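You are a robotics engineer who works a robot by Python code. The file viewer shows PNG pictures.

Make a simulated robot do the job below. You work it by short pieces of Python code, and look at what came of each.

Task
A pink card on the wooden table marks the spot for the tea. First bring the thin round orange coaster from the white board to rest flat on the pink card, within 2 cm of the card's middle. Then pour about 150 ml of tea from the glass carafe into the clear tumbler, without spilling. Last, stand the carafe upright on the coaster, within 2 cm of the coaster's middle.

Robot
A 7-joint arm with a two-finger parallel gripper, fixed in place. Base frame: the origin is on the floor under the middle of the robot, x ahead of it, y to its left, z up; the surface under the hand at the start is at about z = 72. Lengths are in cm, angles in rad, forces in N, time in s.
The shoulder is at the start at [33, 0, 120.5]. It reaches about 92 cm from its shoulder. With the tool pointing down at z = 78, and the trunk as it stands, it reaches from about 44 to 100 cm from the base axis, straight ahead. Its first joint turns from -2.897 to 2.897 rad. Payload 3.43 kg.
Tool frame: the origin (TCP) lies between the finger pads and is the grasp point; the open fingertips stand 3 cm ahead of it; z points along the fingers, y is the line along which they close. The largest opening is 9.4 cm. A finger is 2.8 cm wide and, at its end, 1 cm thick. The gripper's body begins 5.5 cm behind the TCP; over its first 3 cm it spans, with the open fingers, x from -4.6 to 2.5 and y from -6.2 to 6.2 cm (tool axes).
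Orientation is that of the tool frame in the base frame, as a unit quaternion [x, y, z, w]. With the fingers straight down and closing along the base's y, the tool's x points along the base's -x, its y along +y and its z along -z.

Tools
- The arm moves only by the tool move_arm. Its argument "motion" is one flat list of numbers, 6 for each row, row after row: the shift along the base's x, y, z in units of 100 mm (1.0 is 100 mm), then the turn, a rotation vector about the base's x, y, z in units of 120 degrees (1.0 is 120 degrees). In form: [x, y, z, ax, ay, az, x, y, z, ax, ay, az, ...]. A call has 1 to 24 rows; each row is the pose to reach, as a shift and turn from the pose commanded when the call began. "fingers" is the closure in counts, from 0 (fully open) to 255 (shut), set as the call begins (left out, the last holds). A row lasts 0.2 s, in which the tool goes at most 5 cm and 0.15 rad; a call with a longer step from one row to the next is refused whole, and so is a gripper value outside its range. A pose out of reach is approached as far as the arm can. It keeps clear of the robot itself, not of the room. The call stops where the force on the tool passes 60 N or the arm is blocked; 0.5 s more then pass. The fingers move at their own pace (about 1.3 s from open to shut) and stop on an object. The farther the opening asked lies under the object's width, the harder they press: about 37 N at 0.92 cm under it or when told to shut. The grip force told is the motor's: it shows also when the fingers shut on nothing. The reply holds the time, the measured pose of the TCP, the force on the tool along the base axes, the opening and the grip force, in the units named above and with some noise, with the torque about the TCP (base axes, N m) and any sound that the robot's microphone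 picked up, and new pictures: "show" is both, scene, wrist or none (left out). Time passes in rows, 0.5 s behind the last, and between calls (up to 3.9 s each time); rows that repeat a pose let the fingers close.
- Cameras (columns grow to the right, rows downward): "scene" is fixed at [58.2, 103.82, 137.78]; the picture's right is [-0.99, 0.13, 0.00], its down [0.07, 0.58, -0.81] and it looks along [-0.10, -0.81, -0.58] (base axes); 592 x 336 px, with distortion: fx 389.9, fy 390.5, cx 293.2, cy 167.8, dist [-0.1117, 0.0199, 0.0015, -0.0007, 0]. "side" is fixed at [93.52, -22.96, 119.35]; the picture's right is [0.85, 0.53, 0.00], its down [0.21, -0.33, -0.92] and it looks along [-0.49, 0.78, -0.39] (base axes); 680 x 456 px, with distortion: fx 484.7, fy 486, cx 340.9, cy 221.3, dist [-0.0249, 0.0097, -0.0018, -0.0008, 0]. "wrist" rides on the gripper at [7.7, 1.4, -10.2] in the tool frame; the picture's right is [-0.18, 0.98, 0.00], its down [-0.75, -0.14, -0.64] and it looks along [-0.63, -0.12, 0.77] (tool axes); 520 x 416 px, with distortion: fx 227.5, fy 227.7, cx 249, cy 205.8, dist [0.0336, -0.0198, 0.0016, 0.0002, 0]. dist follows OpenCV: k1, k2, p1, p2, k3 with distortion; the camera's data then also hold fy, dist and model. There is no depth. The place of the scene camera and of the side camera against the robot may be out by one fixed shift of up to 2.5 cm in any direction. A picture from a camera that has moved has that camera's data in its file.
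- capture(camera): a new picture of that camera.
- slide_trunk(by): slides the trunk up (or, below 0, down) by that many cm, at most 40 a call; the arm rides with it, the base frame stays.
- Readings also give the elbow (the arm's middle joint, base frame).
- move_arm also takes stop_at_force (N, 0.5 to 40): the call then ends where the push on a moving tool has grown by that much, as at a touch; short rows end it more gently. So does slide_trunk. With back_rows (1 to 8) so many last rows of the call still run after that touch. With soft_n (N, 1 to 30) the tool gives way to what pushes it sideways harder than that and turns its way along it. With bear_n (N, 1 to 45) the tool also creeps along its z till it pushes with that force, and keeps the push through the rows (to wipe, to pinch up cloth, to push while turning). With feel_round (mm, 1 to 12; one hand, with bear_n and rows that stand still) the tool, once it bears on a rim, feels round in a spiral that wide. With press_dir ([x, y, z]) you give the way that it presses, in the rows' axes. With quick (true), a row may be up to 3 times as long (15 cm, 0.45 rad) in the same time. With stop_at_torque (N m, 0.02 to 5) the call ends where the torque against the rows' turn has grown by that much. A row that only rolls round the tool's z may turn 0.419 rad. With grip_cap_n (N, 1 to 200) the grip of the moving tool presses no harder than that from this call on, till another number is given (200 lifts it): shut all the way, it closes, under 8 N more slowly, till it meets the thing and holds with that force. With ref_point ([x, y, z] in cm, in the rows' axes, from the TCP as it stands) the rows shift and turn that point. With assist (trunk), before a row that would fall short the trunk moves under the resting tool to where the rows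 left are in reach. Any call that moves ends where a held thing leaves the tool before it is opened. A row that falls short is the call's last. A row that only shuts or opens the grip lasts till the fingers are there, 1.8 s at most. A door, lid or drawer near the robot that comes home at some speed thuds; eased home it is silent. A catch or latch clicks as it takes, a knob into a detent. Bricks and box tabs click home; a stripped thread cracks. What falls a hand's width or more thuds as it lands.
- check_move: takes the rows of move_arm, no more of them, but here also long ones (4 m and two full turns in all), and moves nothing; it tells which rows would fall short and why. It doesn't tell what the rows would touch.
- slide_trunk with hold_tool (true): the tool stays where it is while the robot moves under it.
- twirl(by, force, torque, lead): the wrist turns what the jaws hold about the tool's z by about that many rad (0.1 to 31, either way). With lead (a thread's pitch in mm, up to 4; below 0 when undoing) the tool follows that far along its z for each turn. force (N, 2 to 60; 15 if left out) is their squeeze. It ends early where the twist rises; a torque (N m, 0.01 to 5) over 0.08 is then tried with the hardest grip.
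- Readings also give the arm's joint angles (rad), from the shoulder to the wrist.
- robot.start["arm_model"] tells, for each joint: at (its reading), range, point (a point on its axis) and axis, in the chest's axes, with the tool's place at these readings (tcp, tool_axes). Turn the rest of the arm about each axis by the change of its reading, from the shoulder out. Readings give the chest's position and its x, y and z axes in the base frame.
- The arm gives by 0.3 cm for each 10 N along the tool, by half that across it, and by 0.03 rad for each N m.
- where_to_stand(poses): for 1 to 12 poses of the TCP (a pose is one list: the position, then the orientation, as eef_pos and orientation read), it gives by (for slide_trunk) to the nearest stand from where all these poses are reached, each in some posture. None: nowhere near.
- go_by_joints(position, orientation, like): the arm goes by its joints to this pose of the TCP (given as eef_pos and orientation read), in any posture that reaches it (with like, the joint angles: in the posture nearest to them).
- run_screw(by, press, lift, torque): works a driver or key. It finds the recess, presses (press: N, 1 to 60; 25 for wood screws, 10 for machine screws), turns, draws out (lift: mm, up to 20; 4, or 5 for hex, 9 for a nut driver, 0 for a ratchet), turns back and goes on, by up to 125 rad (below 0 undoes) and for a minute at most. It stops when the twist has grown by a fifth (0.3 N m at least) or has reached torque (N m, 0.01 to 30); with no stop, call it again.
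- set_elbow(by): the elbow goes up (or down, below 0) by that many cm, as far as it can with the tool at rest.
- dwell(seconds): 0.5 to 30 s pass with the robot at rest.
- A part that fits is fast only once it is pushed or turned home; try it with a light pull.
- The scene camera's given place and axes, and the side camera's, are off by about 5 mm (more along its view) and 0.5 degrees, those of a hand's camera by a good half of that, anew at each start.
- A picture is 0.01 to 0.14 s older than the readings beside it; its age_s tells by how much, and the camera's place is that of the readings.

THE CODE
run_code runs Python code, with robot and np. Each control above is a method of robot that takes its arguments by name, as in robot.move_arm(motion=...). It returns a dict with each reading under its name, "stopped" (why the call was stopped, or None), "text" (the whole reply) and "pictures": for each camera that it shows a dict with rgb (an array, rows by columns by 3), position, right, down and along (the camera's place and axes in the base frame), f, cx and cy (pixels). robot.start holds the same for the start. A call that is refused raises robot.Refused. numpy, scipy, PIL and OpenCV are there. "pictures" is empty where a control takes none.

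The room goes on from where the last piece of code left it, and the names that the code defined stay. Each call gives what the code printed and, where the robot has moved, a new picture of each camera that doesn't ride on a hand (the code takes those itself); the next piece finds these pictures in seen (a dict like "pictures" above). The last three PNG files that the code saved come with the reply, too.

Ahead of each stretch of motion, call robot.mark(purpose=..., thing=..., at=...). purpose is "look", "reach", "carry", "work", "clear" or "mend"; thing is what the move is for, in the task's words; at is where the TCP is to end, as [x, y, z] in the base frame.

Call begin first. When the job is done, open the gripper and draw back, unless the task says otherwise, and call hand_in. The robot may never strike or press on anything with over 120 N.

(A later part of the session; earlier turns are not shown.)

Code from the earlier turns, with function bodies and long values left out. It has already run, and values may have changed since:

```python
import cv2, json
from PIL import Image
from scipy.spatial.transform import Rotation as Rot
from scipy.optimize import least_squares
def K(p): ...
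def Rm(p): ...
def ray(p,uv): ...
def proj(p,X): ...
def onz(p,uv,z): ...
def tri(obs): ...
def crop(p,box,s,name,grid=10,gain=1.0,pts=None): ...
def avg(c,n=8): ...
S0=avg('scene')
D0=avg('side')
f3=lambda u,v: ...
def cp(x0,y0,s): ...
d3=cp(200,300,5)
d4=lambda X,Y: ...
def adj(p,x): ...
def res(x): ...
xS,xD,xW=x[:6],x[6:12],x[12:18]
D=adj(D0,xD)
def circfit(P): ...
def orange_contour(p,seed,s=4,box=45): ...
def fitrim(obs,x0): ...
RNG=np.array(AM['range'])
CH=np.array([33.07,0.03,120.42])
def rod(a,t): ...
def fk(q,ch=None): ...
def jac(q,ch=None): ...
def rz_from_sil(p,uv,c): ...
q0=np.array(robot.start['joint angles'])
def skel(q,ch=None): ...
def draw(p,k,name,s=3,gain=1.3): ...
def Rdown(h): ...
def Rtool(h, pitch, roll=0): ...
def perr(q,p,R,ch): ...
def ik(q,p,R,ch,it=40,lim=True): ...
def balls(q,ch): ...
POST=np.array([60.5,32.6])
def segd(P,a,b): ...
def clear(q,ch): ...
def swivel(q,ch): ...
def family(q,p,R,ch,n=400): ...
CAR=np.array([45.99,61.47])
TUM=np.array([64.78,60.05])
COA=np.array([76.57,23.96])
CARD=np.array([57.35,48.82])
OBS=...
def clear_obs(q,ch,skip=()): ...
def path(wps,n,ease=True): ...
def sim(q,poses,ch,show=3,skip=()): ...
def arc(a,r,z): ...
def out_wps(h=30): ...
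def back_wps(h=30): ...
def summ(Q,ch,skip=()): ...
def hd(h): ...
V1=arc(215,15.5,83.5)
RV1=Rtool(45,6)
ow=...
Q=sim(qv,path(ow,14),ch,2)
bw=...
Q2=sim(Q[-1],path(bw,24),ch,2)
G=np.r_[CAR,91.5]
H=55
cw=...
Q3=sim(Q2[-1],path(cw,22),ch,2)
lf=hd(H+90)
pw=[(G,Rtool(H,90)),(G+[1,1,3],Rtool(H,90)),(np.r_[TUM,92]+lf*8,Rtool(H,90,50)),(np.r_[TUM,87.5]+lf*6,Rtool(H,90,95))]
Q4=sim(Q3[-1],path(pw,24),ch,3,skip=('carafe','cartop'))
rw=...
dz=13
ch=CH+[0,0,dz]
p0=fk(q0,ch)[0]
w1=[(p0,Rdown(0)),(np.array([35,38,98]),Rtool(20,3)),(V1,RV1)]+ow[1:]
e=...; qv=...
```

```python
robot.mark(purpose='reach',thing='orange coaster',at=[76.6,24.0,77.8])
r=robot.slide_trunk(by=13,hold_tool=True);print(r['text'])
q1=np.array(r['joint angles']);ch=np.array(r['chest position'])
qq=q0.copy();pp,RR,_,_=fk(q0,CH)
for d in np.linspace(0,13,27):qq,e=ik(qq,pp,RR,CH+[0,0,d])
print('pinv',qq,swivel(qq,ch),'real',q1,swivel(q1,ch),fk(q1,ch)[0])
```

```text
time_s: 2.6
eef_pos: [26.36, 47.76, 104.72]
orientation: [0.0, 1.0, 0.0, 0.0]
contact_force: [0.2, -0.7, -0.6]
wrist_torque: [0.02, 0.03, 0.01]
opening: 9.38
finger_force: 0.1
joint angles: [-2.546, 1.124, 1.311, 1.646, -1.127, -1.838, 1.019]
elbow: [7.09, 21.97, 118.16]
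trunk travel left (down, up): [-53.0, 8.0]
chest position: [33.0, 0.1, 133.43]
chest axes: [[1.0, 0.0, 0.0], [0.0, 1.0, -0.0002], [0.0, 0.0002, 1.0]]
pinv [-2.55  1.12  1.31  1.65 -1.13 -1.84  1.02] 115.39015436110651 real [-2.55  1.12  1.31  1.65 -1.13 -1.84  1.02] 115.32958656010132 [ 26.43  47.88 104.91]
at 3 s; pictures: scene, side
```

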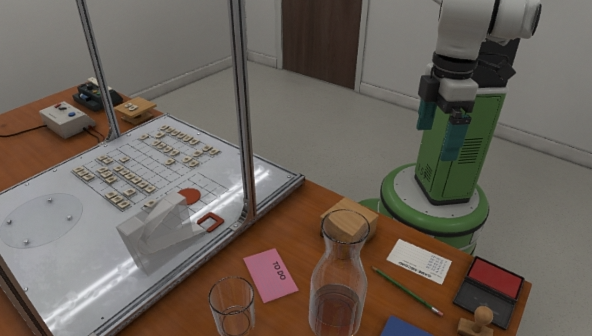

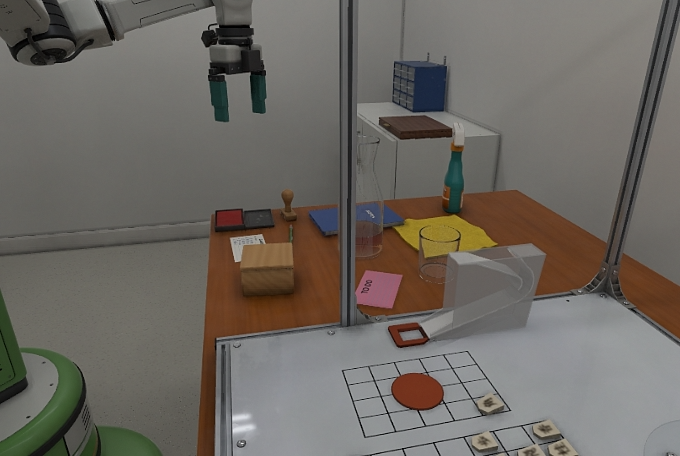

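```python
ch=np.array([33.07,0.03,133.42])
p1=fk(q1,ch)[0]
def dev(Qj):
    P=np.array([fk(q,ch)[0] for q in Qj]);return segd(P,P[0],P[-1]).max().round(1),P[:,2].min().round(1),np.linalg.norm(np.diff(P,axis=0),axis=1).sum().round(0)
for tgt in [np.array([36,34,86.]),np.array([38,32,86.]),np.array([34,37,88.])]:
  for pit in(0,10):
    Rt=Rtool(40,pit)
    qv,e=ik(np.array([-1.4,-.12,0,2.05,0,-1.9,0.45]),tgt,Rt,ch,100);last=np.zeros(7)
    if e>1e-4:continue
    for qq in family(qv,tgt,Rt,ch,60):
        if np.linalg.norm(qq-last)>.3 and -1.7<qq[0]<-.6:
            last=qq;Qj=[q1+(qq-q1)*s for s in np.linspace(0,1,21)]
            Qo=sim(qq,path([(tgt,Rt),(V1,RV1)]+ow[1:],14),ch,0)
            print(tgt,pit,qq,int(swivel(qq,ch)),*summ(Qj,ch)[0],*summ(Qj,ch)[2],*dev(Qj),'| then',int(swivel(Qo[-1],ch)),*summ(Qo,ch)[0],*summ(Qo,ch)[2])
```

```text
[36. 34. 86.] 0 [-0.63 -0.07 -1.    2.03 -0.06 -2.    0.91] 175 5.7 finger 4.9 box finger 26.5 86.0 66.0 | then -178 4.4 fore 3.0 box finger
[36. 34. 86.] 0 [-0.88 -0.05 -0.76  2.04 -0.04 -2.    0.93] 176 8.3 finger 4.9 box finger 23.6 86.0 60.0 | then 175 4.1 fore 3.0 box finger
[36. 34. 86.] 0 [-1.14 -0.05 -0.52  2.04 -0.03 -2.    0.95] 177 10.7 finger 4.8 cartop finger 20.7 86.0 53.0 | then 169 3.5 fore 3.0 box finger
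[36. 34. 86.] 0 [-1.39 -0.05 -0.28  2.04 -0.01 -2.    0.96] 178 12.5 body 4.4 cartop finger 17.6 86.0 47.0 | then 162 2.8 fore 3.0 box finger
[36. 34. 86.] 0 [-1.64 -0.05 -0.04  2.05 -0.   -2.    0.98] 179 14.0 body 4.8 cartop finger 14.4 86.0 41.0 | then 154 1.8 fore 3.0 box finger
[36. 34. 86.] 10 [-0.61 -0.17 -1.03  2.05 -0.3  -1.84  0.83] 168 3.6 finger 4.9 box finger 27.9 86.0 69.0 | then -178 4.5 fore 3.0 box finger
[36. 34. 86.] 10 [-0.87 -0.14 -0.81  2.05 -0.25 -1.85  0.89] 172 6.8 finger 4.9 box finger 25.0 86.0 62.0 | then 176 4.2 fore 3.0 box finger
[36. 34. 86.] 10 [-1.13 -0.12 -0.58  2.06 -0.22 -1.86  0.93] 175 9.5 finger 4.9 box finger 21.9 86.0 56.0 | then 170 3.6 fore 3.0 box finger
[36. 34. 86.] 10 [-1.39 -0.11 -0.35  2.07 -0.2  -1.87  0.97] 177 12.0 finger 4.8 cartop finger 18.8 86.0 49.0 | then 163 2.9 fore 3.0 box finger
[36. 34. 86.] 10 [-1.64 -0.11 -0.11  2.07 -0.17 -1.87  1.  ] 179 14.1 finger 4.9 box finger 15.5 86.0 43.0 | then 155 2.0 fore 3.0 box finger
[38. 32. 86.] 0 [-0.63 -0.12 -0.91  2.07 -0.11 -2.    0.79] 172 2.6 finger 4.9 box finger 26.9 86.0 67.0 | then -179 4.4 fore 3.5 box finger
[38. 32. 86.] 0 [-0.88 -0.1  -0.68  2.08 -0.07 -2.    0.83] 174 5.4 finger 4.9 box finger 24.0 86.0 61.0 | then 175 4.1 fore 3.5 box finger
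[38. 32. 86.] 0 [-1.14 -0.09 -0.45  2.09 -0.05 -2.    0.87] 176 8.0 finger 4.9 box finger 21.0 86.0 54.0 | then 168 3.4 fore 3.5 box finger
[38. 32. 86.] 0 [-1.39 -0.09 -0.21  2.09 -0.02 -2.    0.9 ] 178 10.2 body 4.9 box finger 17.8 86.0 48.0 | then 161 2.7 fore 3.5 box finger
[38. 32. 86.] 0 [-1.65 -0.09  0.03  2.1   0.   -2.    0.92] -179 11.9 body 4.9 box finger 14.6 86.0 42.0 | then 152 1.7 fore 3.5 box finger
[38. 32. 86.] 10 [-0.61 -0.23 -0.94  2.09 -0.32 -1.82  0.72] 166 0.6 finger 4.9 box finger 28.2 86.0 70.0 | then -178 4.4 fore 3.5 box finger
[38. 32. 86.] 10 [-0.87 -0.19 -0.73  2.1  -0.27 -1.84  0.8 ] 171 3.9 finger 4.9 box finger 25.4 86.0 63.0 | then 175 4.1 fore 3.5 box finger
[38. 32. 86.] 10 [-1.13 -0.17 -0.51  2.11 -0.23 -1.85  0.86] 174 6.8 finger 4.9 box finger 22.3 86.0 56.0 | then 169 3.5 fore 3.5 box finger
[38. 32. 86.] 10 [-1.39 -0.16 -0.28  2.12 -0.2  -1.86  0.9 ] 177 9.5 finger 4.9 box finger 19.1 86.0 50.0 | then 162 2.8 fore 3.5 box finger
[38. 32. 86.] 10 [-1.65 -0.16 -0.05  2.12 -0.16 -1.86  0.95] -179 11.8 finger 4.9 box finger 15.8 86.0 44.0 | then 153 1.8 fore 3.5 box finger
[34. 37. 88.] 10 [-0.6  -0.02 -1.19  2.03 -0.19 -1.93  1.02] 177 9.1 finger 6.0 cartop finger 26.6 88.0 66.0 | then -177 4.5 fore 3.2 box finger
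[34. 37. 88.] 10 [-0.85 -0.01 -0.95  2.03 -0.18 -1.94  1.03] 177 11.2 finger 5.1 cartop finger 23.9 88.0 59.0 | then 178 4.2 fore 3.2 box finger
[34. 37. 88.] 10 [-1.1  -0.01 -0.7   2.03 -0.18 -1.94  1.03] 178 13.3 finger 4.7 cartop finger 21.1 88.0 53.0 | then 172 3.8 fore 3.2 box finger
[34. 37. 88.] 10 [-1.35 -0.01 -0.45  2.03 -0.17 -1.94  1.04] 178 15.1 finger 4.9 cartop finger 18.2 88.0 47.0 | then 165 3.1 fore 3.2 box finger
[34. 37. 88.] 10 [-1.6  -0.01 -0.21  2.03 -0.17 -1.94  1.04] 178 16.8 body 5.5 cartop finger 15.1 88.0 41.0 | then 157 2.3 fore 3.2 box finger
at 3 s; pictures: none, as the robot has not moved
```

```python
import time
cmd=[np.array([26.36,47.7,104.81]),Rdown(0)]
def rows(poses,c=None):
    c=cmd if c is None else c;m=[]
    for p,R in poses: m+=list((p-c[0])/10)+list(Rot.from_matrix(R@c[1].T).as_rotvec()/np.radians(120))
    return [float(v) for v in m]
def steps(poses,c=None):
    c=cmd if c is None else c;P=[c]+list(poses)
    return max(np.linalg.norm(b[0]-a[0]) for a,b in zip(P,P[1:])).round(2),round(max(Rot.from_matrix(b[1]@a[1].T).magnitude() for a,b in zip(P,P[1:])),3)
t=time.time()
for mid in ([35,38,94],[36,42,88],[40,38,90]):
  for hs in ((10,15,20,25,30),(20,45,40,35,30),(-10,-10,-10,-10,0),(30,70,80,80,70)):
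    w=[tuple(cmd),(np.array(mid,float),Rdown(hs[0])),(arc(205,14.5,84),Rdown(hs[1])),(arc(245,15,83),Rdown(hs[2])),(arc(277,17.3,83),Rdown(hs[3])),(arc(305,18.5,82.5),Rdown(hs[4])),(np.r_[COA,80.5],Rdown(hs[4]))]
    ps=path(w,24);Q=sim(q1,ps,ch,0)
    print(mid,hs,Q[-1],int(swivel(Q[-1],ch)),*summ(Q,ch)[0],*summ(Q,ch)[2],'trunk',min(clear(q,ch)[3] for q in Q),'J1',round(min(q[0] for q in Q),2),'|',robot.check_move(motion=rows(ps))['text'][:130])
print(time.time()-t)
```

```text
[35, 38, 94] (10, 15, 20, 25, 30) [-2.86 -0.61  1.71  1.5   0.61 -1.59  0.62] -140 4.4 wrist 3.9 box finger trunk 9.6 J1 -2.86 | every row is in reach
[35, 38, 94] (20, 45, 40, 35, 30) [-2.86 -0.61  1.71  1.5   0.61 -1.59  0.62] -140 4.6 wrist 3.8 box finger trunk 9.5 J1 -2.86 | every row is in reach
[35, 38, 94] (-10, -10, -10, -10, 0) [-1.18  0.53  0.91  1.28 -0.41 -1.62  0.32] 145 0.6 fore 4.5 box finger trunk 9.9 J1 -2.64 | every row is in reach
[35, 38, 94] (30, 70, 80, 80, 70) [-2.86 -0.61  1.71  1.5   0.61 -1.59 -0.08] -140 5.0 wrist 4.1 box finger trunk 9.6 J1 -2.86 | every row is in reach
[36, 42, 88] (10, 15, 20, 25, 30) [-2.86 -0.61  1.71  1.5   0.61 -1.59  0.62] -140 4.4 wrist 3.6 box finger trunk 11.2 J1 -2.86 | every row is in reach
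[36, 42, 88] (20, 45, 40, 35, 30) [-2.86 -0.61  1.71  1.5   0.61 -1.59  0.62] -140 4.7 wrist 3.6 box finger trunk 11.3 J1 -2.86 | every row is in reach
[36, 42, 88] (-10, -10, -10, -10, 0) [-1.19  0.53  0.92  1.28 -0.42 -1.62  0.32] 145 0.6 fore 3.7 box finger trunk 11.7 J1 -2.59 | every row is in reach
[36, 42, 88] (30, 70, 80, 80, 70) [-2.86 -0.61  1.71  1.5   0.61 -1.59 -0.08] -140 5.0 wrist 3.6 box finger trunk 11.8 J1 -2.86 | every row is in reach
[40, 38, 90] (10, 15, 20, 25, 30) [-2.86 -0.61  1.71  1.5   0.61 -1.59  0.62] -140 4.3 wrist 3.9 box finger trunk 11.6 J1 -2.86 | every row is in reach
[40, 38, 90] (20, 45, 40, 35, 30) [-2.86 -0.61  1.71  1.5   0.61 -1.59  0.62] -140 4.5 wrist 3.8 box finger trunk 11.5 J1 -2.86 | every row is in reach
[40, 38, 90] (-10, -10, -10, -10, 0) [-1.19  0.54  0.92  1.28 -0.42 -1.62  0.32] 145 0.6 fore 4.4 box finger trunk 12.3 J1 -2.57 | every row is in reach
[40, 38, 90] (30, 70, 80, 80, 70) [-2.86 -0.61  1.71  1.5   0.61 -1.59 -0.08] -140 5.0 wrist 4.1 box finger trunk 12.1 J1 -2.86 | every row is in reach
9.390689611434937
at 3 s; pictures: scene, side
```

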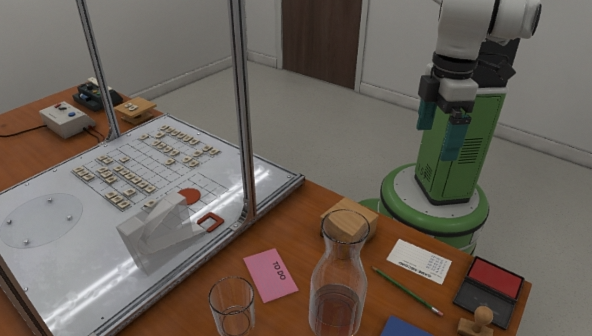

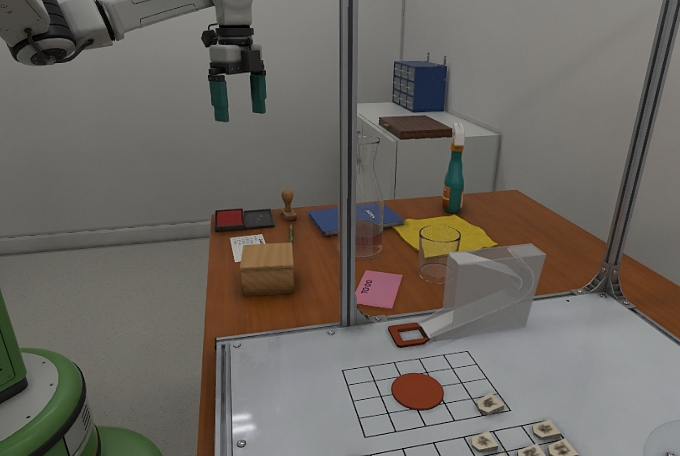

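```python
LOG=[]
def go(poses,**kw):
    global cmd,last_r,qn,ch
    r=robot.move_arm(motion=rows(poses),**kw);last_r=r;qn=np.array(r['joint angles']);ch=np.array(r['chest position']) if abs(r['chest position'][2]-ch[2])>.3 else ch
    if r['stopped'] or 'short' in r['text']: cmd=[np.array(r['eef_pos']),Rot.from_quat(r['orientation']).as_matrix()];print('!!! STOPPED',r['stopped'])
    else: cmd=[poses[-1][0].copy(),poses[-1][1].copy()]
    LOG.append(r);print(r['text'].split('trunk travel')[0].replace('\n',' | '),'chest',r['chest position'])
    extra=[l for l in r['text'].split('\n') if not l.startswith(('time_s','eef_pos','orientation','contact_f','wrist_t','opening','finger_f','joint a','elbow','trunk t','chest'))]
    if extra:print(extra)
    print('err',np.array(r['eef_pos'])-poses[-1][0],np.degrees(Rot.from_matrix(Rot.from_quat(r['orientation']).as_matrix()@poses[-1][1].T).as_rotvec()),'swivel',int(swivel(qn,ch)),*clear(qn,ch))
    return r
A1=arc(303,18.5,83)
w=[tuple(cmd),(np.array([37,39,91.]),Rdown(22)),(arc(205,14.5,84.5),Rdown(45)),(arc(245,15.2,83),Rdown(45)),(arc(277,17.5,83),Rdown(45)),(A1,Rdown(45))]
ps=path(w,22);print(steps(ps));Q=sim(q1,ps,ch,2)
print(robot.check_move(motion=rows(ps))['text'])
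r=go(ps,fingers=0)
W1=avg('wrist',6);crop(W1,(0,0,520,416),3,'a.png',grid=20,gain=1.2)
```

```text
(np.float64(3.59), 0.078)
  [ 27.7  46.9 102.6] [-2.55  1.08  1.34  1.67 -1.09 -1.82  0.95] 116 28.3 body 29.5 12.4 16.0 cartop finger 
  [30.9 44.5 97.9] [-2.56  0.98  1.41  1.73 -0.99 -1.79  0.78] 118 24.2 body 26.2 12.1 14.6 cartop finger 
  [34.6 41.3 93.3] [-2.58  0.86  1.5   1.8  -0.88 -1.77  0.58] 122 19.4 body 22.9 11.6 12.2 box finger 
  [38.5 37.4 89.8] [-2.61  0.75  1.58  1.87 -0.77 -1.78  0.38] 126 14.5 body 20.2 11.2 8.7 box finger 
  [42.5 32.6 86.9] [-2.66  0.63  1.71  1.94 -0.64 -1.79  0.16] 133 10.3 body 18.5 11.0 5.8 box finger 
  [46.6 27.4 84.8] [-2.73  0.53  1.88  2.01 -0.52 -1.81 -0.08] 141 7.8 body 18.0 11.6 4.3 box finger 
  [50.8 22.  83.4] [-2.74  0.47  2.04  2.05 -0.43 -1.81 -0.24] 147 7.1 wrist 18.5 12.8 8.8 box finger 
  [55.9 17.7 83. ] [-2.67  0.37  2.1   2.05 -0.33 -1.84 -0.33] 155 5.1 wrist 17.8 16.0 14.9 box finger 
  [62.4 15.2 83. ] [-2.58  0.17  2.03  1.97 -0.16 -1.89 -0.3 ] 168 5.0 wrist 16.7 22.0 20.5 disp1 body 
  [68.1 16.  83. ] [-2.6  -0.09  1.94  1.86  0.08 -1.89 -0.1 ] -176 5.4 wrist 15.7 27.1 17.0 disp1 body 
  [70.6 17.1 83. ] [-2.68 -0.2   1.94  1.8   0.2  -1.87 -0.  ] -169 5.6 wrist 15.4 27.1 15.1 disp1 body 
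every row is in reach
time_s: 7.3 | eef_pos: [70.66, 17.1, 82.84] | orientation: [-0.383, 0.924, -0.001, -0.003] | contact_force: [0.5, -0.7, -0.3] | wrist_torque: [-0.01, -0.01, 0.02] | opening: 9.38 | finger_force: 0.1 | joint angles: [-1.506, 0.408, 1.243, 1.663, -0.398, -1.789, -0.583] | elbow: [37.6, 15.77, 100.24] | joints allow a turn about the tool's z of: [4.189, -2.618] |  chest [33.01, 0.01, 133.48]
["joints allow a turn about the tool's z of: [4.189, -2.618]"]
err [ 0.08  0.02 -0.16] [-0.24  0.27  0.03] swivel 149 4.5 fore 15.2 27.1
at 7 s; pictures: scene, side, a.png
```

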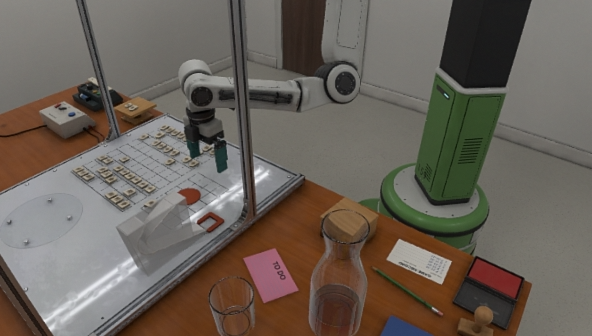

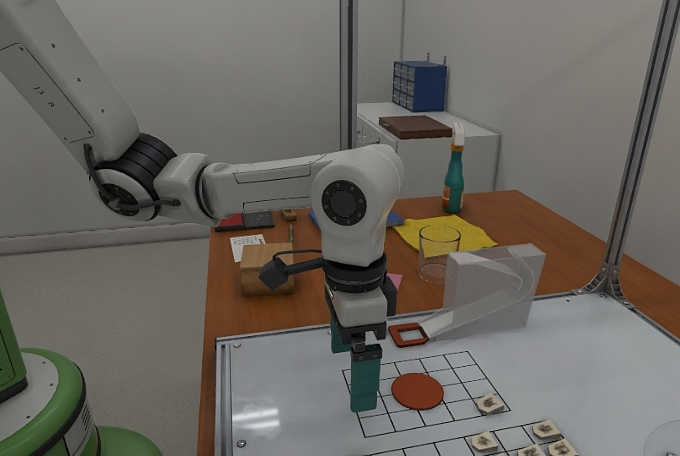

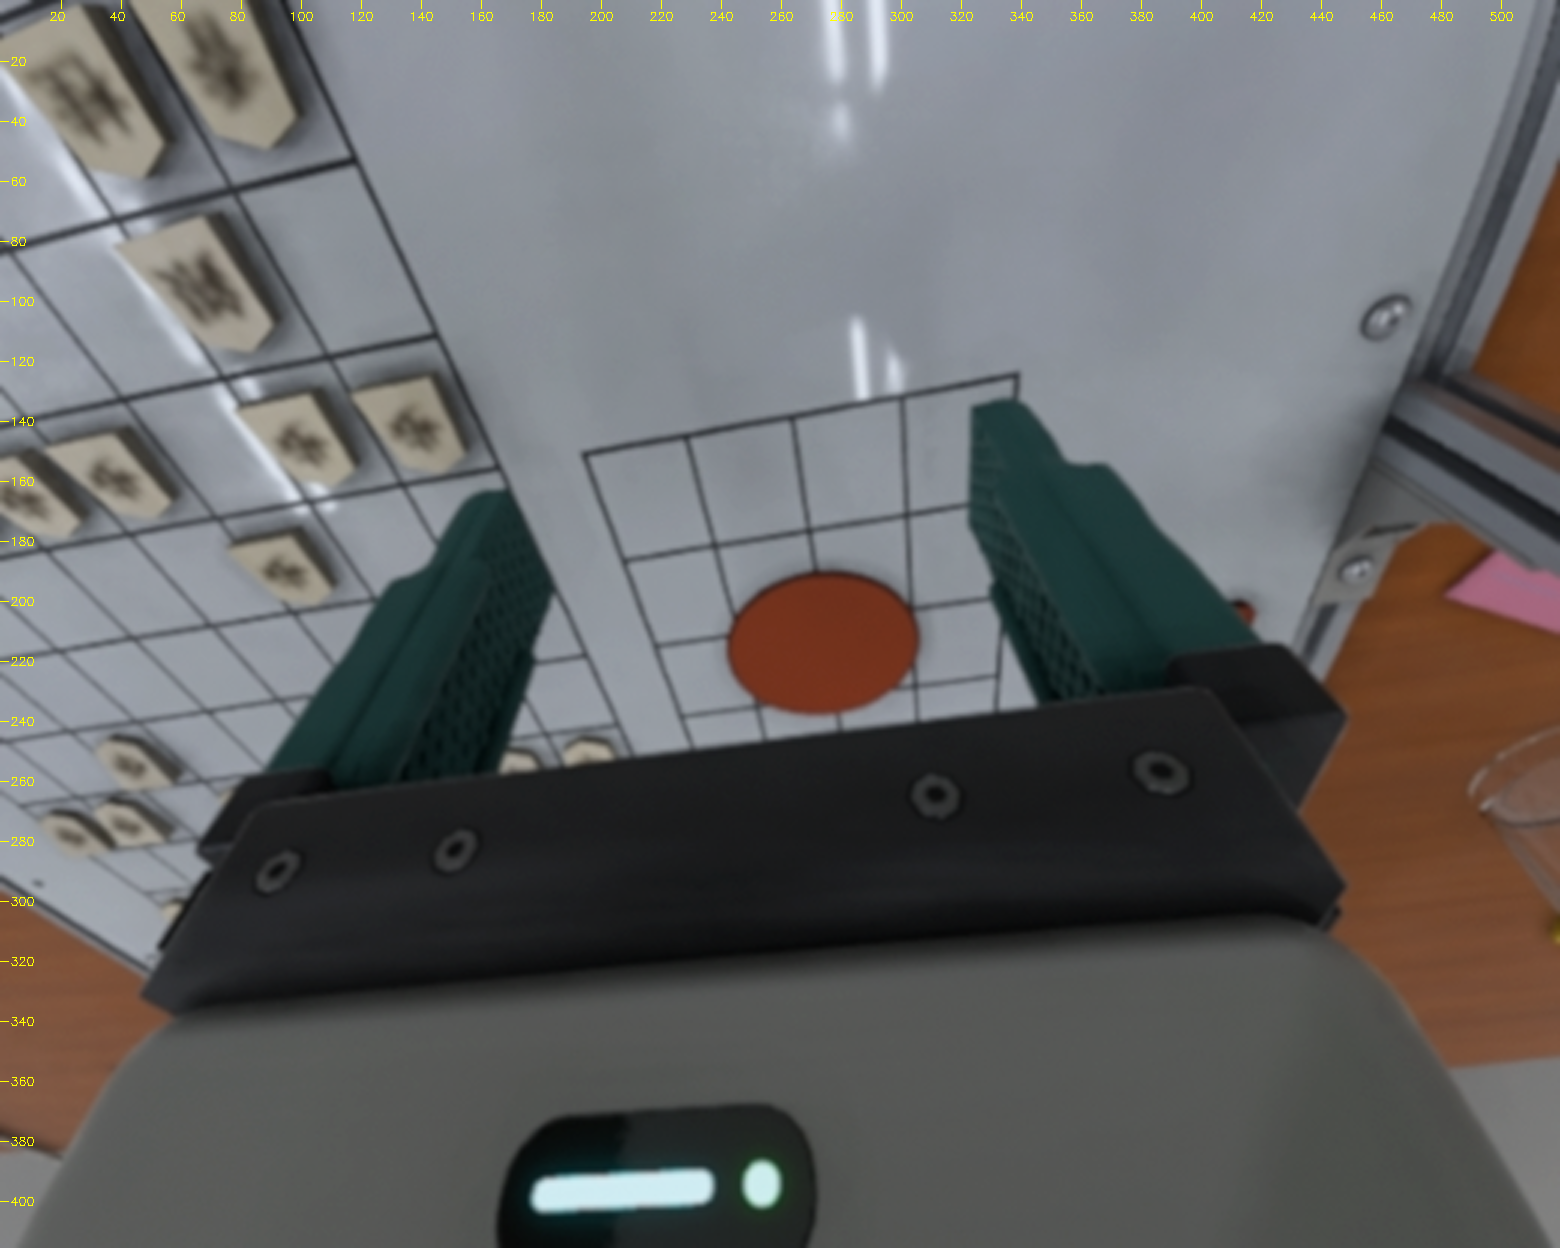

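```python
q2=qn.copy();ps1=ps
n=np.linalg.svd(jac(q2,ch))[2][-1];n*=np.sign(n[0]);print('null',n,'start',n@(q1-q2),'q0',n@(q0-q2),'mid',n@(RNG.mean(1)-q2))
def simb(q,poses,ch,ref,k,sub=2,w=None):
    Q=[]
    for p,R in poses:
        p0,R0_,_,_=fk(q,ch);rv=Rot.from_matrix(R@R0_.T).as_rotvec()
        for s in np.arange(1,sub+1)/sub:
            n=np.linalg.svd(jac(q,ch))[2][-1];g=ref(q)
            q,e=ik(q+k*n*(n@g),p0+(p-p0)*s,Rot.from_rotvec(rv*s).as_matrix()@R0_,ch)
        Q.append(q)
    return Q
for nm,ref in[('start',lambda q:q1-q),('mid',lambda q:RNG.mean(1)-q),('lim',lambda q:np.maximum(0,RNG[:,0]+.35-q)-np.maximum(0,q-RNG[:,1]+.35))]:
    print(nm,[(k,simb(q1,ps1,ch,ref,k)[-1][0].round(2)) for k in(.003,.01,.03,.1,.3,1)])
print('sub',[simb(q1,ps1,ch,lambda q:0*q,0,s)[-1][0].round(2) for s in(1,2,8)])
# coaster in wrist picture
ct=orange_contour(W1,(273,214),box=45)
for z in(74.7,74.85,75.):print(z,circfit(onz(W1,ct,z)))
print([onz(W1,f3(*u),74.7) for u in[(1018,374),(584,455),(626,561)]])
Sv=adj(avg('scene',8),xS);Dv=adj(avg('side',8),xD)
crop(Sv,(160,40,370,200),7,'a.png',gain=1.3,pts=proj(Sv,np.array([skel(q2,ch)[k] for k in('el','e5','w5','w','tcp')])))
tc=np.array(last_r['eef_pos']);Rc=Rot.from_quat(last_r['orientation']).as_matrix()
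cor=np.array([tc+Rc@[x,y,3] for x in(-1.4,1.4) for y in(-5.7,-4.7,4.7,5.7)])
crop(Dv,(310,310,450,430),9,'b.png',gain=1.3,pts=proj(Dv,cor))
```

```text
null [ 0.16 -0.42 -0.58  0.09  0.47 -0.2   0.44] start -0.1372596765088789 q0 -0.1874212058648976 mid 0.9689738350465764
start [(0.003, np.float64(-2.66)), (0.01, np.float64(-2.64)), (0.03, np.float64(-2.59)), (0.1, np.float64(-2.55)), (0.3, np.float64(-2.59)), (1, np.float64(-1.53))]
mid [(0.003, np.float64(-2.58)), (0.01, np.float64(-2.47)), (0.03, np.float64(-1.53)), (0.1, np.float64(-1.54)), (0.3, np.float64(-1.5)), (1, np.float64(-0.32))]
lim [(0.003, np.float64(-2.66)), (0.01, np.float64(-2.64)), (0.03, np.float64(-2.6)), (0.1, np.float64(-2.51)), (0.3, np.float64(-1.5)), (1, np.float64(-1.54))]
sub [np.float64(-2.65), np.float64(-2.67), np.float64(-2.68)]
74.7 (array([76.49, 24.51]), np.float64(3.5283759935600796), np.float64(0.043770730996034374))
74.85 (array([76.39, 24.42]), np.float64(3.4997210721180187), np.float64(0.043415256732396316))
75.0 (array([76.29, 24.32]), np.float64(3.4710661506776304), np.float64(0.043059782468757454))
[array([65.69, 22.65, 74.7 ]), array([74.45, 14.02, 74.7 ]), array([77.11, 16.8 , 74.7 ])]
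at 7 s; pictures: a.png, b.png
```

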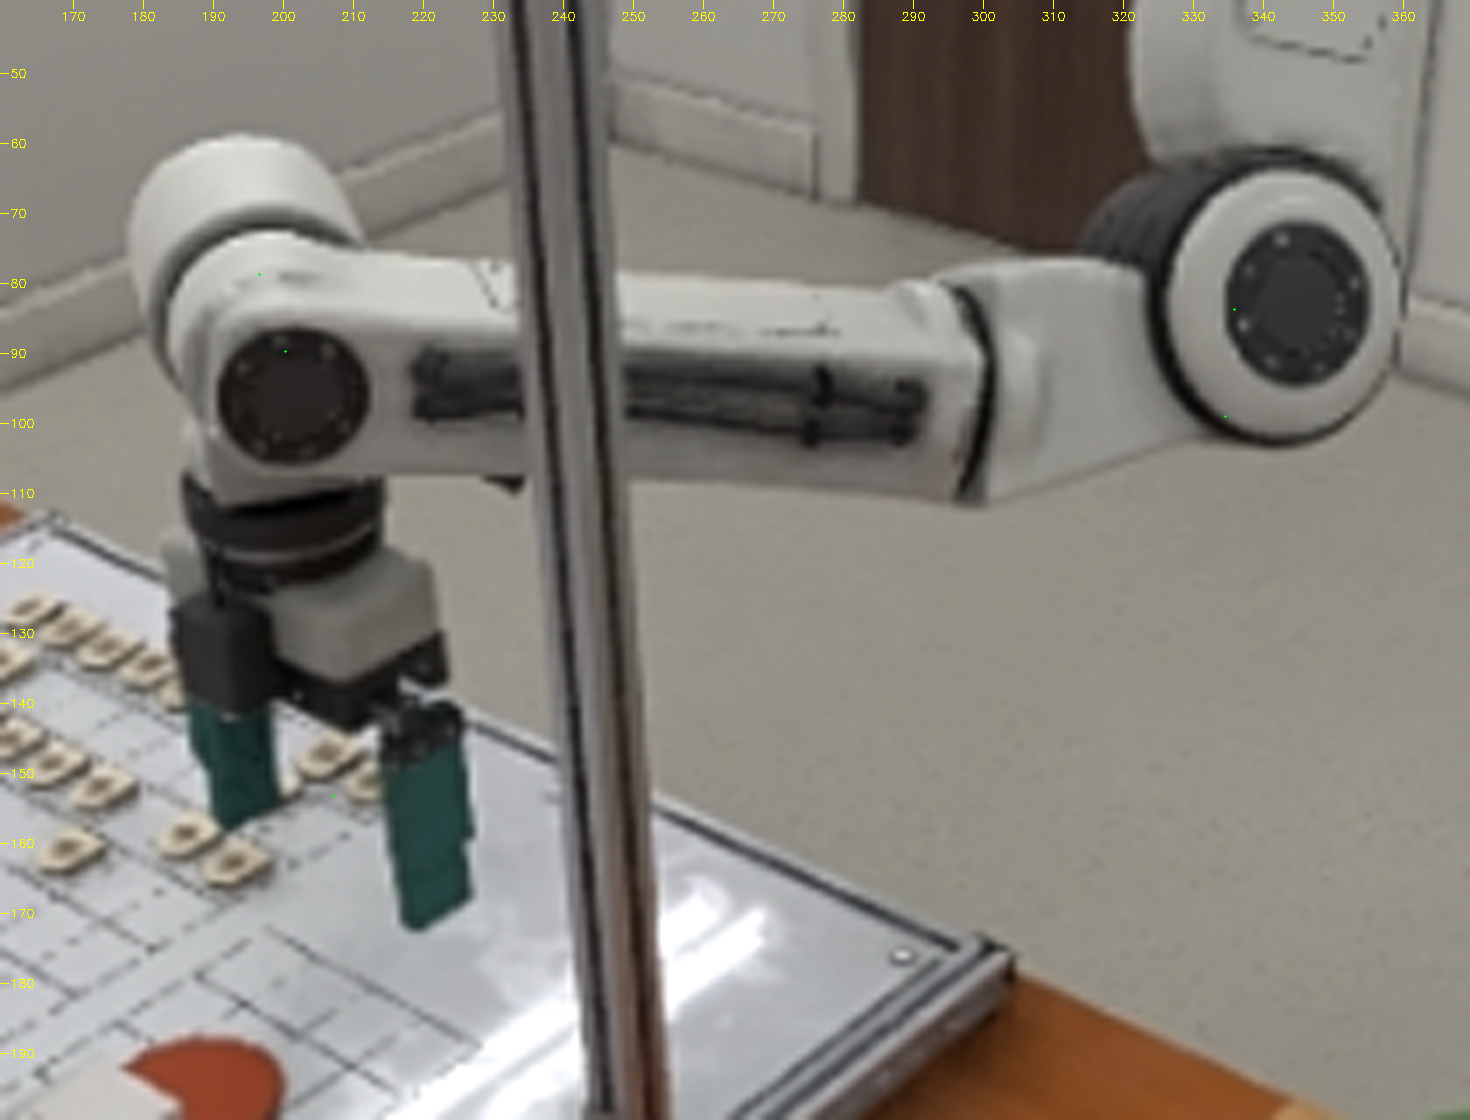

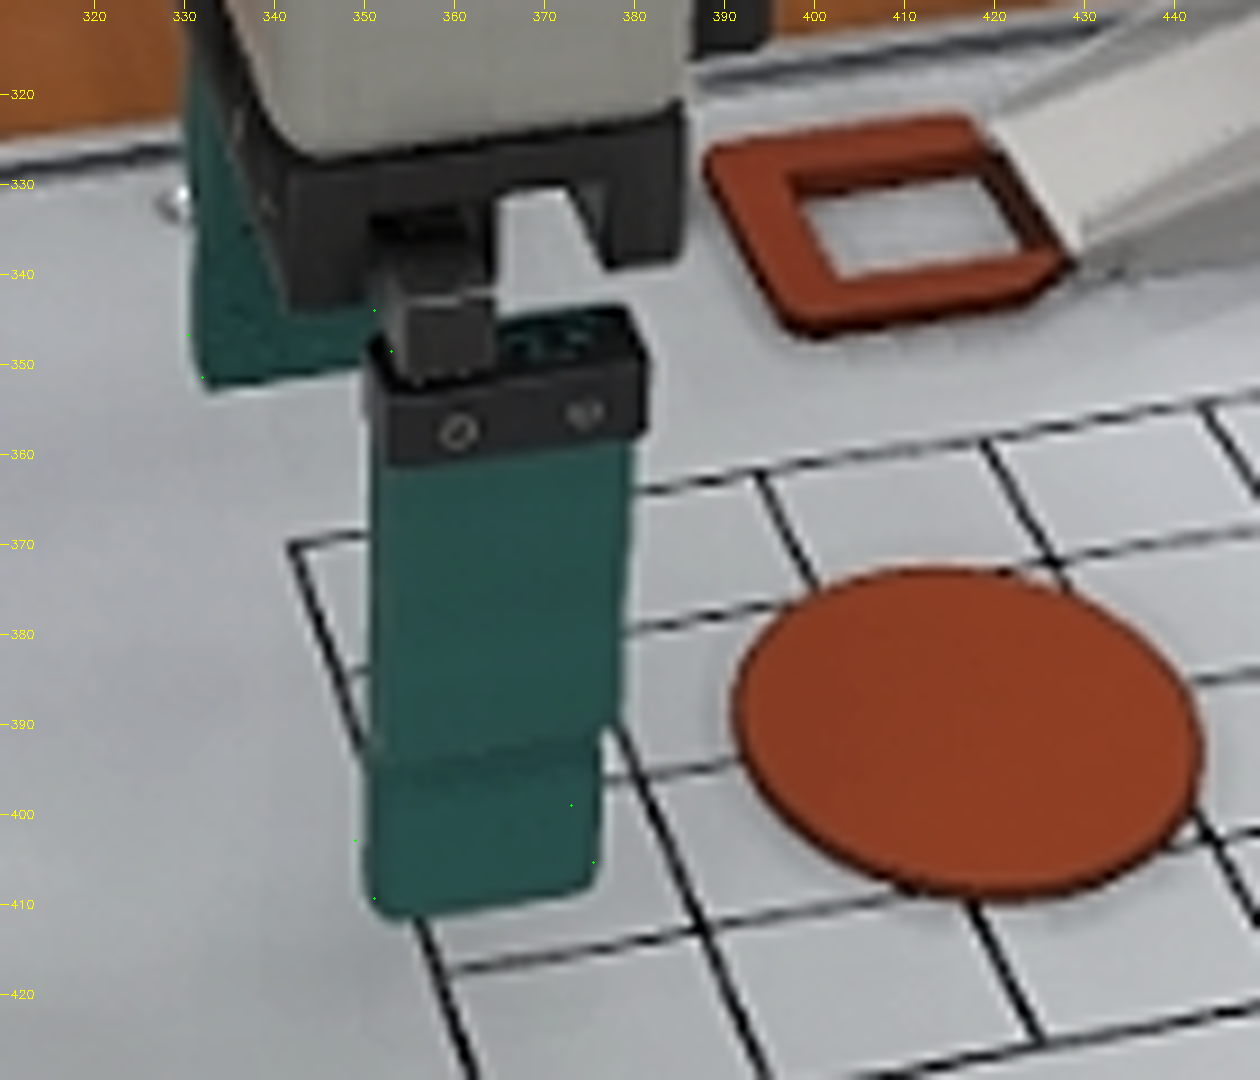

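```python
COA=np.array([76.35,24.3])
r=robot.set_elbow(by=-4);print(r['text'])
qn=np.array(r['joint angles']);print(swivel(qn,ch),clear(qn,ch))
ps=path([tuple(cmd),(np.r_[COA-[1.2,1.4],80.8],Rdown(45)),(np.r_[COA,78.5],Rdown(45))],8)
Q=sim(qn,ps,ch,2)
```

```text
time_s: 9.0
eef_pos: [70.61, 17.13, 82.84]
orientation: [-0.383, 0.924, -0.001, -0.003]
contact_force: [0.3, 0.0, 0.7]
wrist_torque: [0.01, 0.02, 0.0]
opening: 9.38
finger_force: 0.2
joint angles: [-1.005, 0.157, 0.475, 1.733, -0.077, -1.874, -0.272]
elbow: [39.13, 7.1, 97.08]
trunk travel left (down, up): [-53.0, 8.0]
chest position: [33.01, 0.03, 133.43]
chest axes: [[1.0, 0.0, -0.0001], [0.0, 1.0, -0.0001], [0.0001, 0.0001, 1.0]]
171.78030325821135 (np.float64(5.3), 'wrist', np.float64(15.2), np.float64(27.1))
  [72.1 19.1 82.8] [-0.99  0.22  0.47  1.65 -0.1  -1.85 -0.28] 169 4.8 fore 15.4 27.1 12.7 disp1 body 
  [73.9 21.4 81.8] [-0.97  0.29  0.45  1.52 -0.13 -1.79 -0.28] 166 3.7 fore 16.4 27.1 9.8 disp1 body 
  [75.5 23.3 80.4] [-0.95  0.36  0.44  1.39 -0.15 -1.72 -0.27] 164 2.8 fore 18.0 27.1 7.4 disp1 body 
  [76.4 24.3 78.5] [-0.93  0.39  0.43  1.28 -0.16 -1.64 -0.27] 162 2.4 fore 20.1 27.1 6.2 disp1 body
at 9 s; pictures: scene, side
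```

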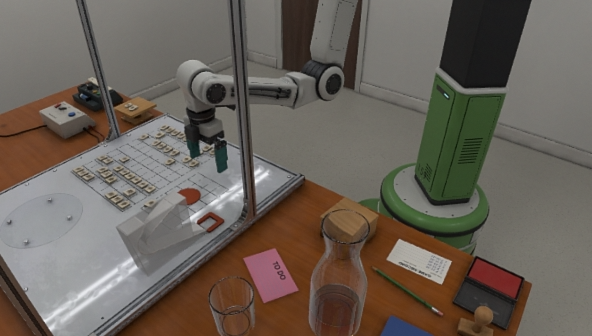

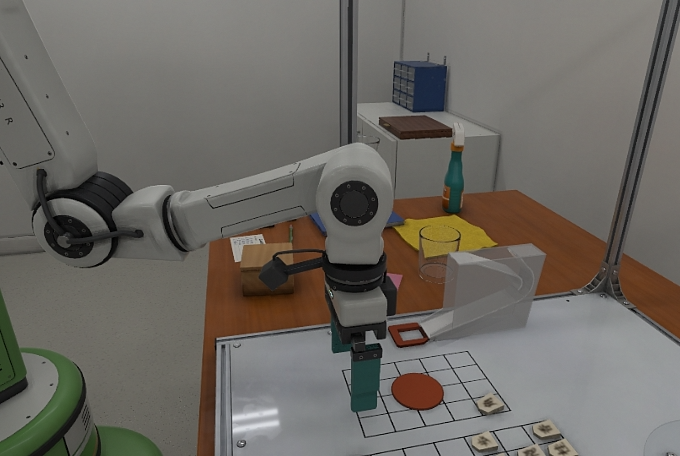

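```python
ps=path([tuple(cmd),(np.r_[COA-[1.2,1.4],80.8],Rdown(45)),(np.r_[COA,78.6],Rdown(45))],7)
r=go(ps,fingers=20)
W2=avg('wrist',6);crop(W2,(100,20,440,280),4,'a.png',grid=20,gain=1.2)
u=proj(W2,np.r_[COA,75]);ct=orange_contour(W2,u,box=70)
for z in(74.7,74.85,75.):print(z,circfit(onz(W2,ct,z)))
Dv=adj(avg('side',8),xD)
crop(Dv,(360,310,480,440),8,'b.png',gain=1.3)
```

```text
time_s: 10.8 | eef_pos: [76.45, 24.46, 78.47] | orientation: [-0.383, 0.924, -0.001, -0.003] | contact_force: [0.2, 0.7, -0.3] | wrist_torque: [0.02, -0.03, -0.01] | opening: 8.68 | finger_force: 0.1 | joint angles: [-0.881, 0.391, 0.358, 1.269, -0.136, -1.642, -0.246] | elbow: [45.2, 12.44, 100.58] | joints allow a turn about the tool's z of: [3.665, -2.967] |  chest [33.01, 0.02, 133.45]
["joints allow a turn about the tool's z of: [3.665, -2.967]"]
err [ 0.1   0.16 -0.13] [-0.24  0.27  0.03] swivel 163 2.6 fore 20.2 27.1
74.7 (array([78.15, 25.8 ]), np.float64(5.016480883363349), np.float64(1.8342328792156009))
74.85 (array([78.06, 25.74]), np.float64(4.96238511538925), np.float64(1.8144532291881152))
75.0 (array([77.98, 25.68]), np.float64(4.9082893474167015), np.float64(1.7946735791606439))
at 11 s; pictures: scene, side, a.png, b.png
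```

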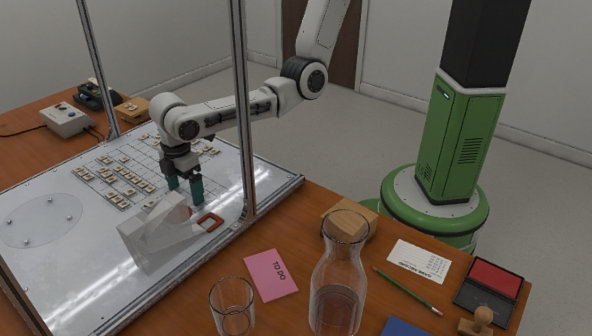

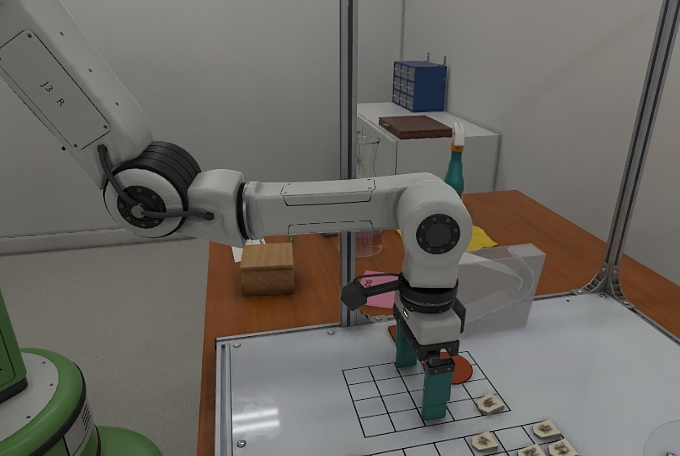

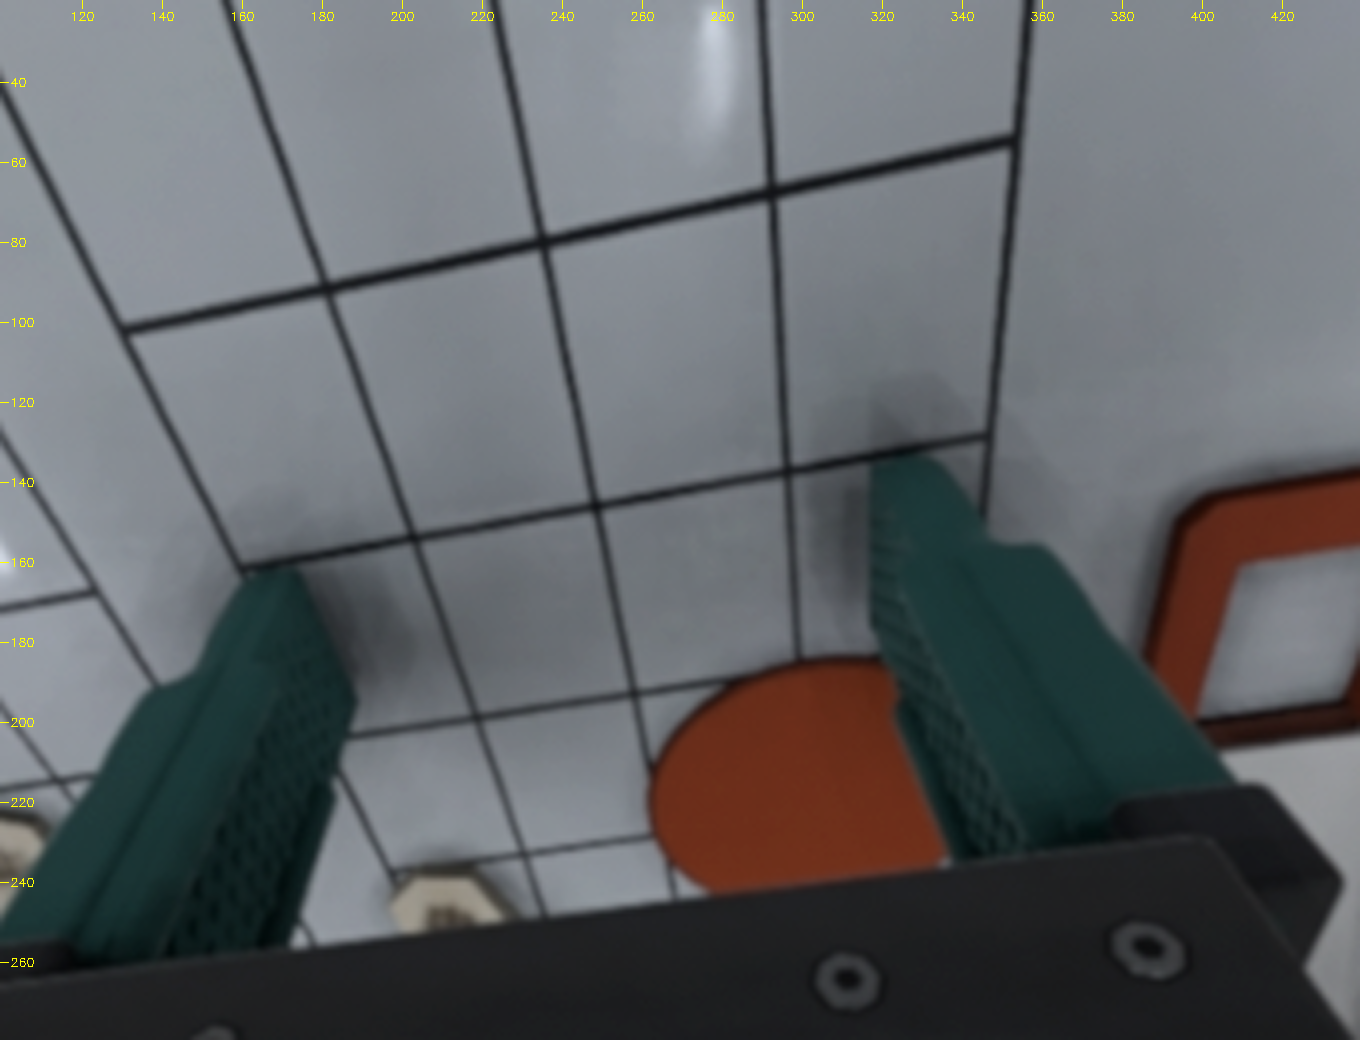

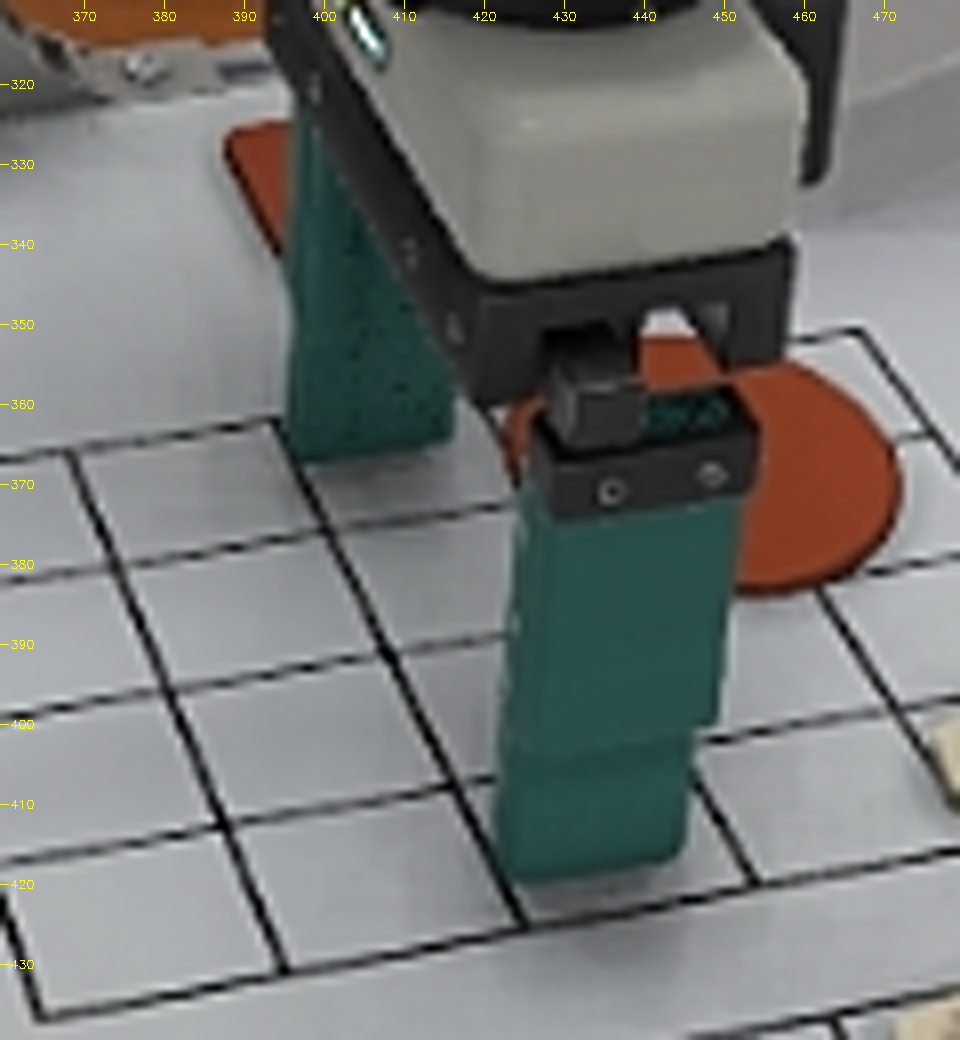

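```python
def edge_pts(p,c,r,z,angs,w=.7):
    out=[];img=p['rgb'].astype(np.float32);g=img[...,1]+img[...,2]
    for a in np.radians(angs):
        rr=np.linspace(r-w,r+w,57);X=np.c_[c[0]+rr*np.cos(a),c[1]+rr*np.sin(a),np.full_like(rr,z)];U=proj(p,X).astype(np.float32)
        v=cv2.remap(g,U[None,:,0],U[None,:,1],cv2.INTER_CUBIC)[0];c0=cv2.remap(img,U[None,:,0],U[None,:,1],cv2.INTER_LINEAR)[0]
        ins,outs=c0[:6].mean(0),c0[-6:].mean(0)
        if ins[0]>2*ins[2] and outs.min()>85 and abs(outs[0]-outs[2])<25:
            th=(v[:6].mean()+v[-6:].mean())/2;i=np.argmax(v>th);out.append(X[i])
    return np.array(out)
def fit_coaster(p,c,z=74.85):
    for w in(1.2,.6):
        P=edge_pts(p,c,3.48,z,np.arange(0,360,4),w)
        s=least_squares(lambda x:np.linalg.norm(P[:,:2]-x,axis=1)-3.48,c,loss='soft_l1',f_scale=.05);c=s.x
    return c,len(P),np.std(s.fun).round(3),circfit(P)
g=onz(Dv,(447,367),74.85)[:2];print(g)
print('side',fit_coaster(Dv,g));print('wrist',fit_coaster(W2,g))
print('earlier side',fit_coaster(D,COA),'earlier wrist',fit_coaster(W1,COA))
print('frame',[onz(W2,cp(100,20,4)(*u),75.2) for u in[(1178,520),(1145,690)]],[onz(D,d3(*u),75.2) for u in[(942,135),(990,228),(1125,205),(1140,192),(1090,117)]])
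print('disp foot',onz(D,d3(1263,185),74.7),onz(D,d3(1628,137),74.7),onz(D,d3(1150,205),74.7))
Sv=adj(avg('scene',8),xS)
a=np.abs(Sv['rgb'].astype(int)-S0['rgb']).astype(np.uint8);b=np.abs(Dv['rgb'].astype(int)-D0['rgb']).astype(np.uint8)
Image.fromarray(np.clip(np.vstack([np.pad(a,((0,0),(0,88),(0,0))),b]).astype(int)*4,0,255).astype(np.uint8)).resize((1020,1188)).save('a.png')
```

```text
[78.23 30.43]
side (array([78.27, 30.39]), 36, np.float64(0.053), (array([78.22, 30.35]), np.float64(3.540505268577275), np.float64(0.04829949338117895)))
wrist (array([78.03, 30.99]), 28, np.float64(0.082), (array([78.01, 31.08]), np.float64(3.5772662170697886), np.float64(0.0786949209673799)))
earlier side (array([76.57, 23.96]), 84, np.float64(0.088), (array([76.57, 23.95]), np.float64(3.51242920568897), np.float64(0.08785076873445695))) earlier wrist (array([76.4 , 24.42]), 84, np.float64(0.043), (array([76.39, 24.43]), np.float64(3.5246457347849875), np.float64(0.04237808372396188)))
frame [array([70.23, 31.36, 75.2 ]), array([72.54, 33.85, 75.2 ])] [array([67.  , 34.25, 75.2 ]), array([70.36, 30.8 , 75.2 ]), array([73.3 , 33.94, 75.2 ]), array([73.43, 34.78, 75.2 ]), array([70.53, 37.59, 75.2 ])]
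disp foot [76.25 37.75 74.7 ] [85.2  46.22 74.7 ] [73.7  34.99 74.7 ]
at 11 s; pictures: a.png
```

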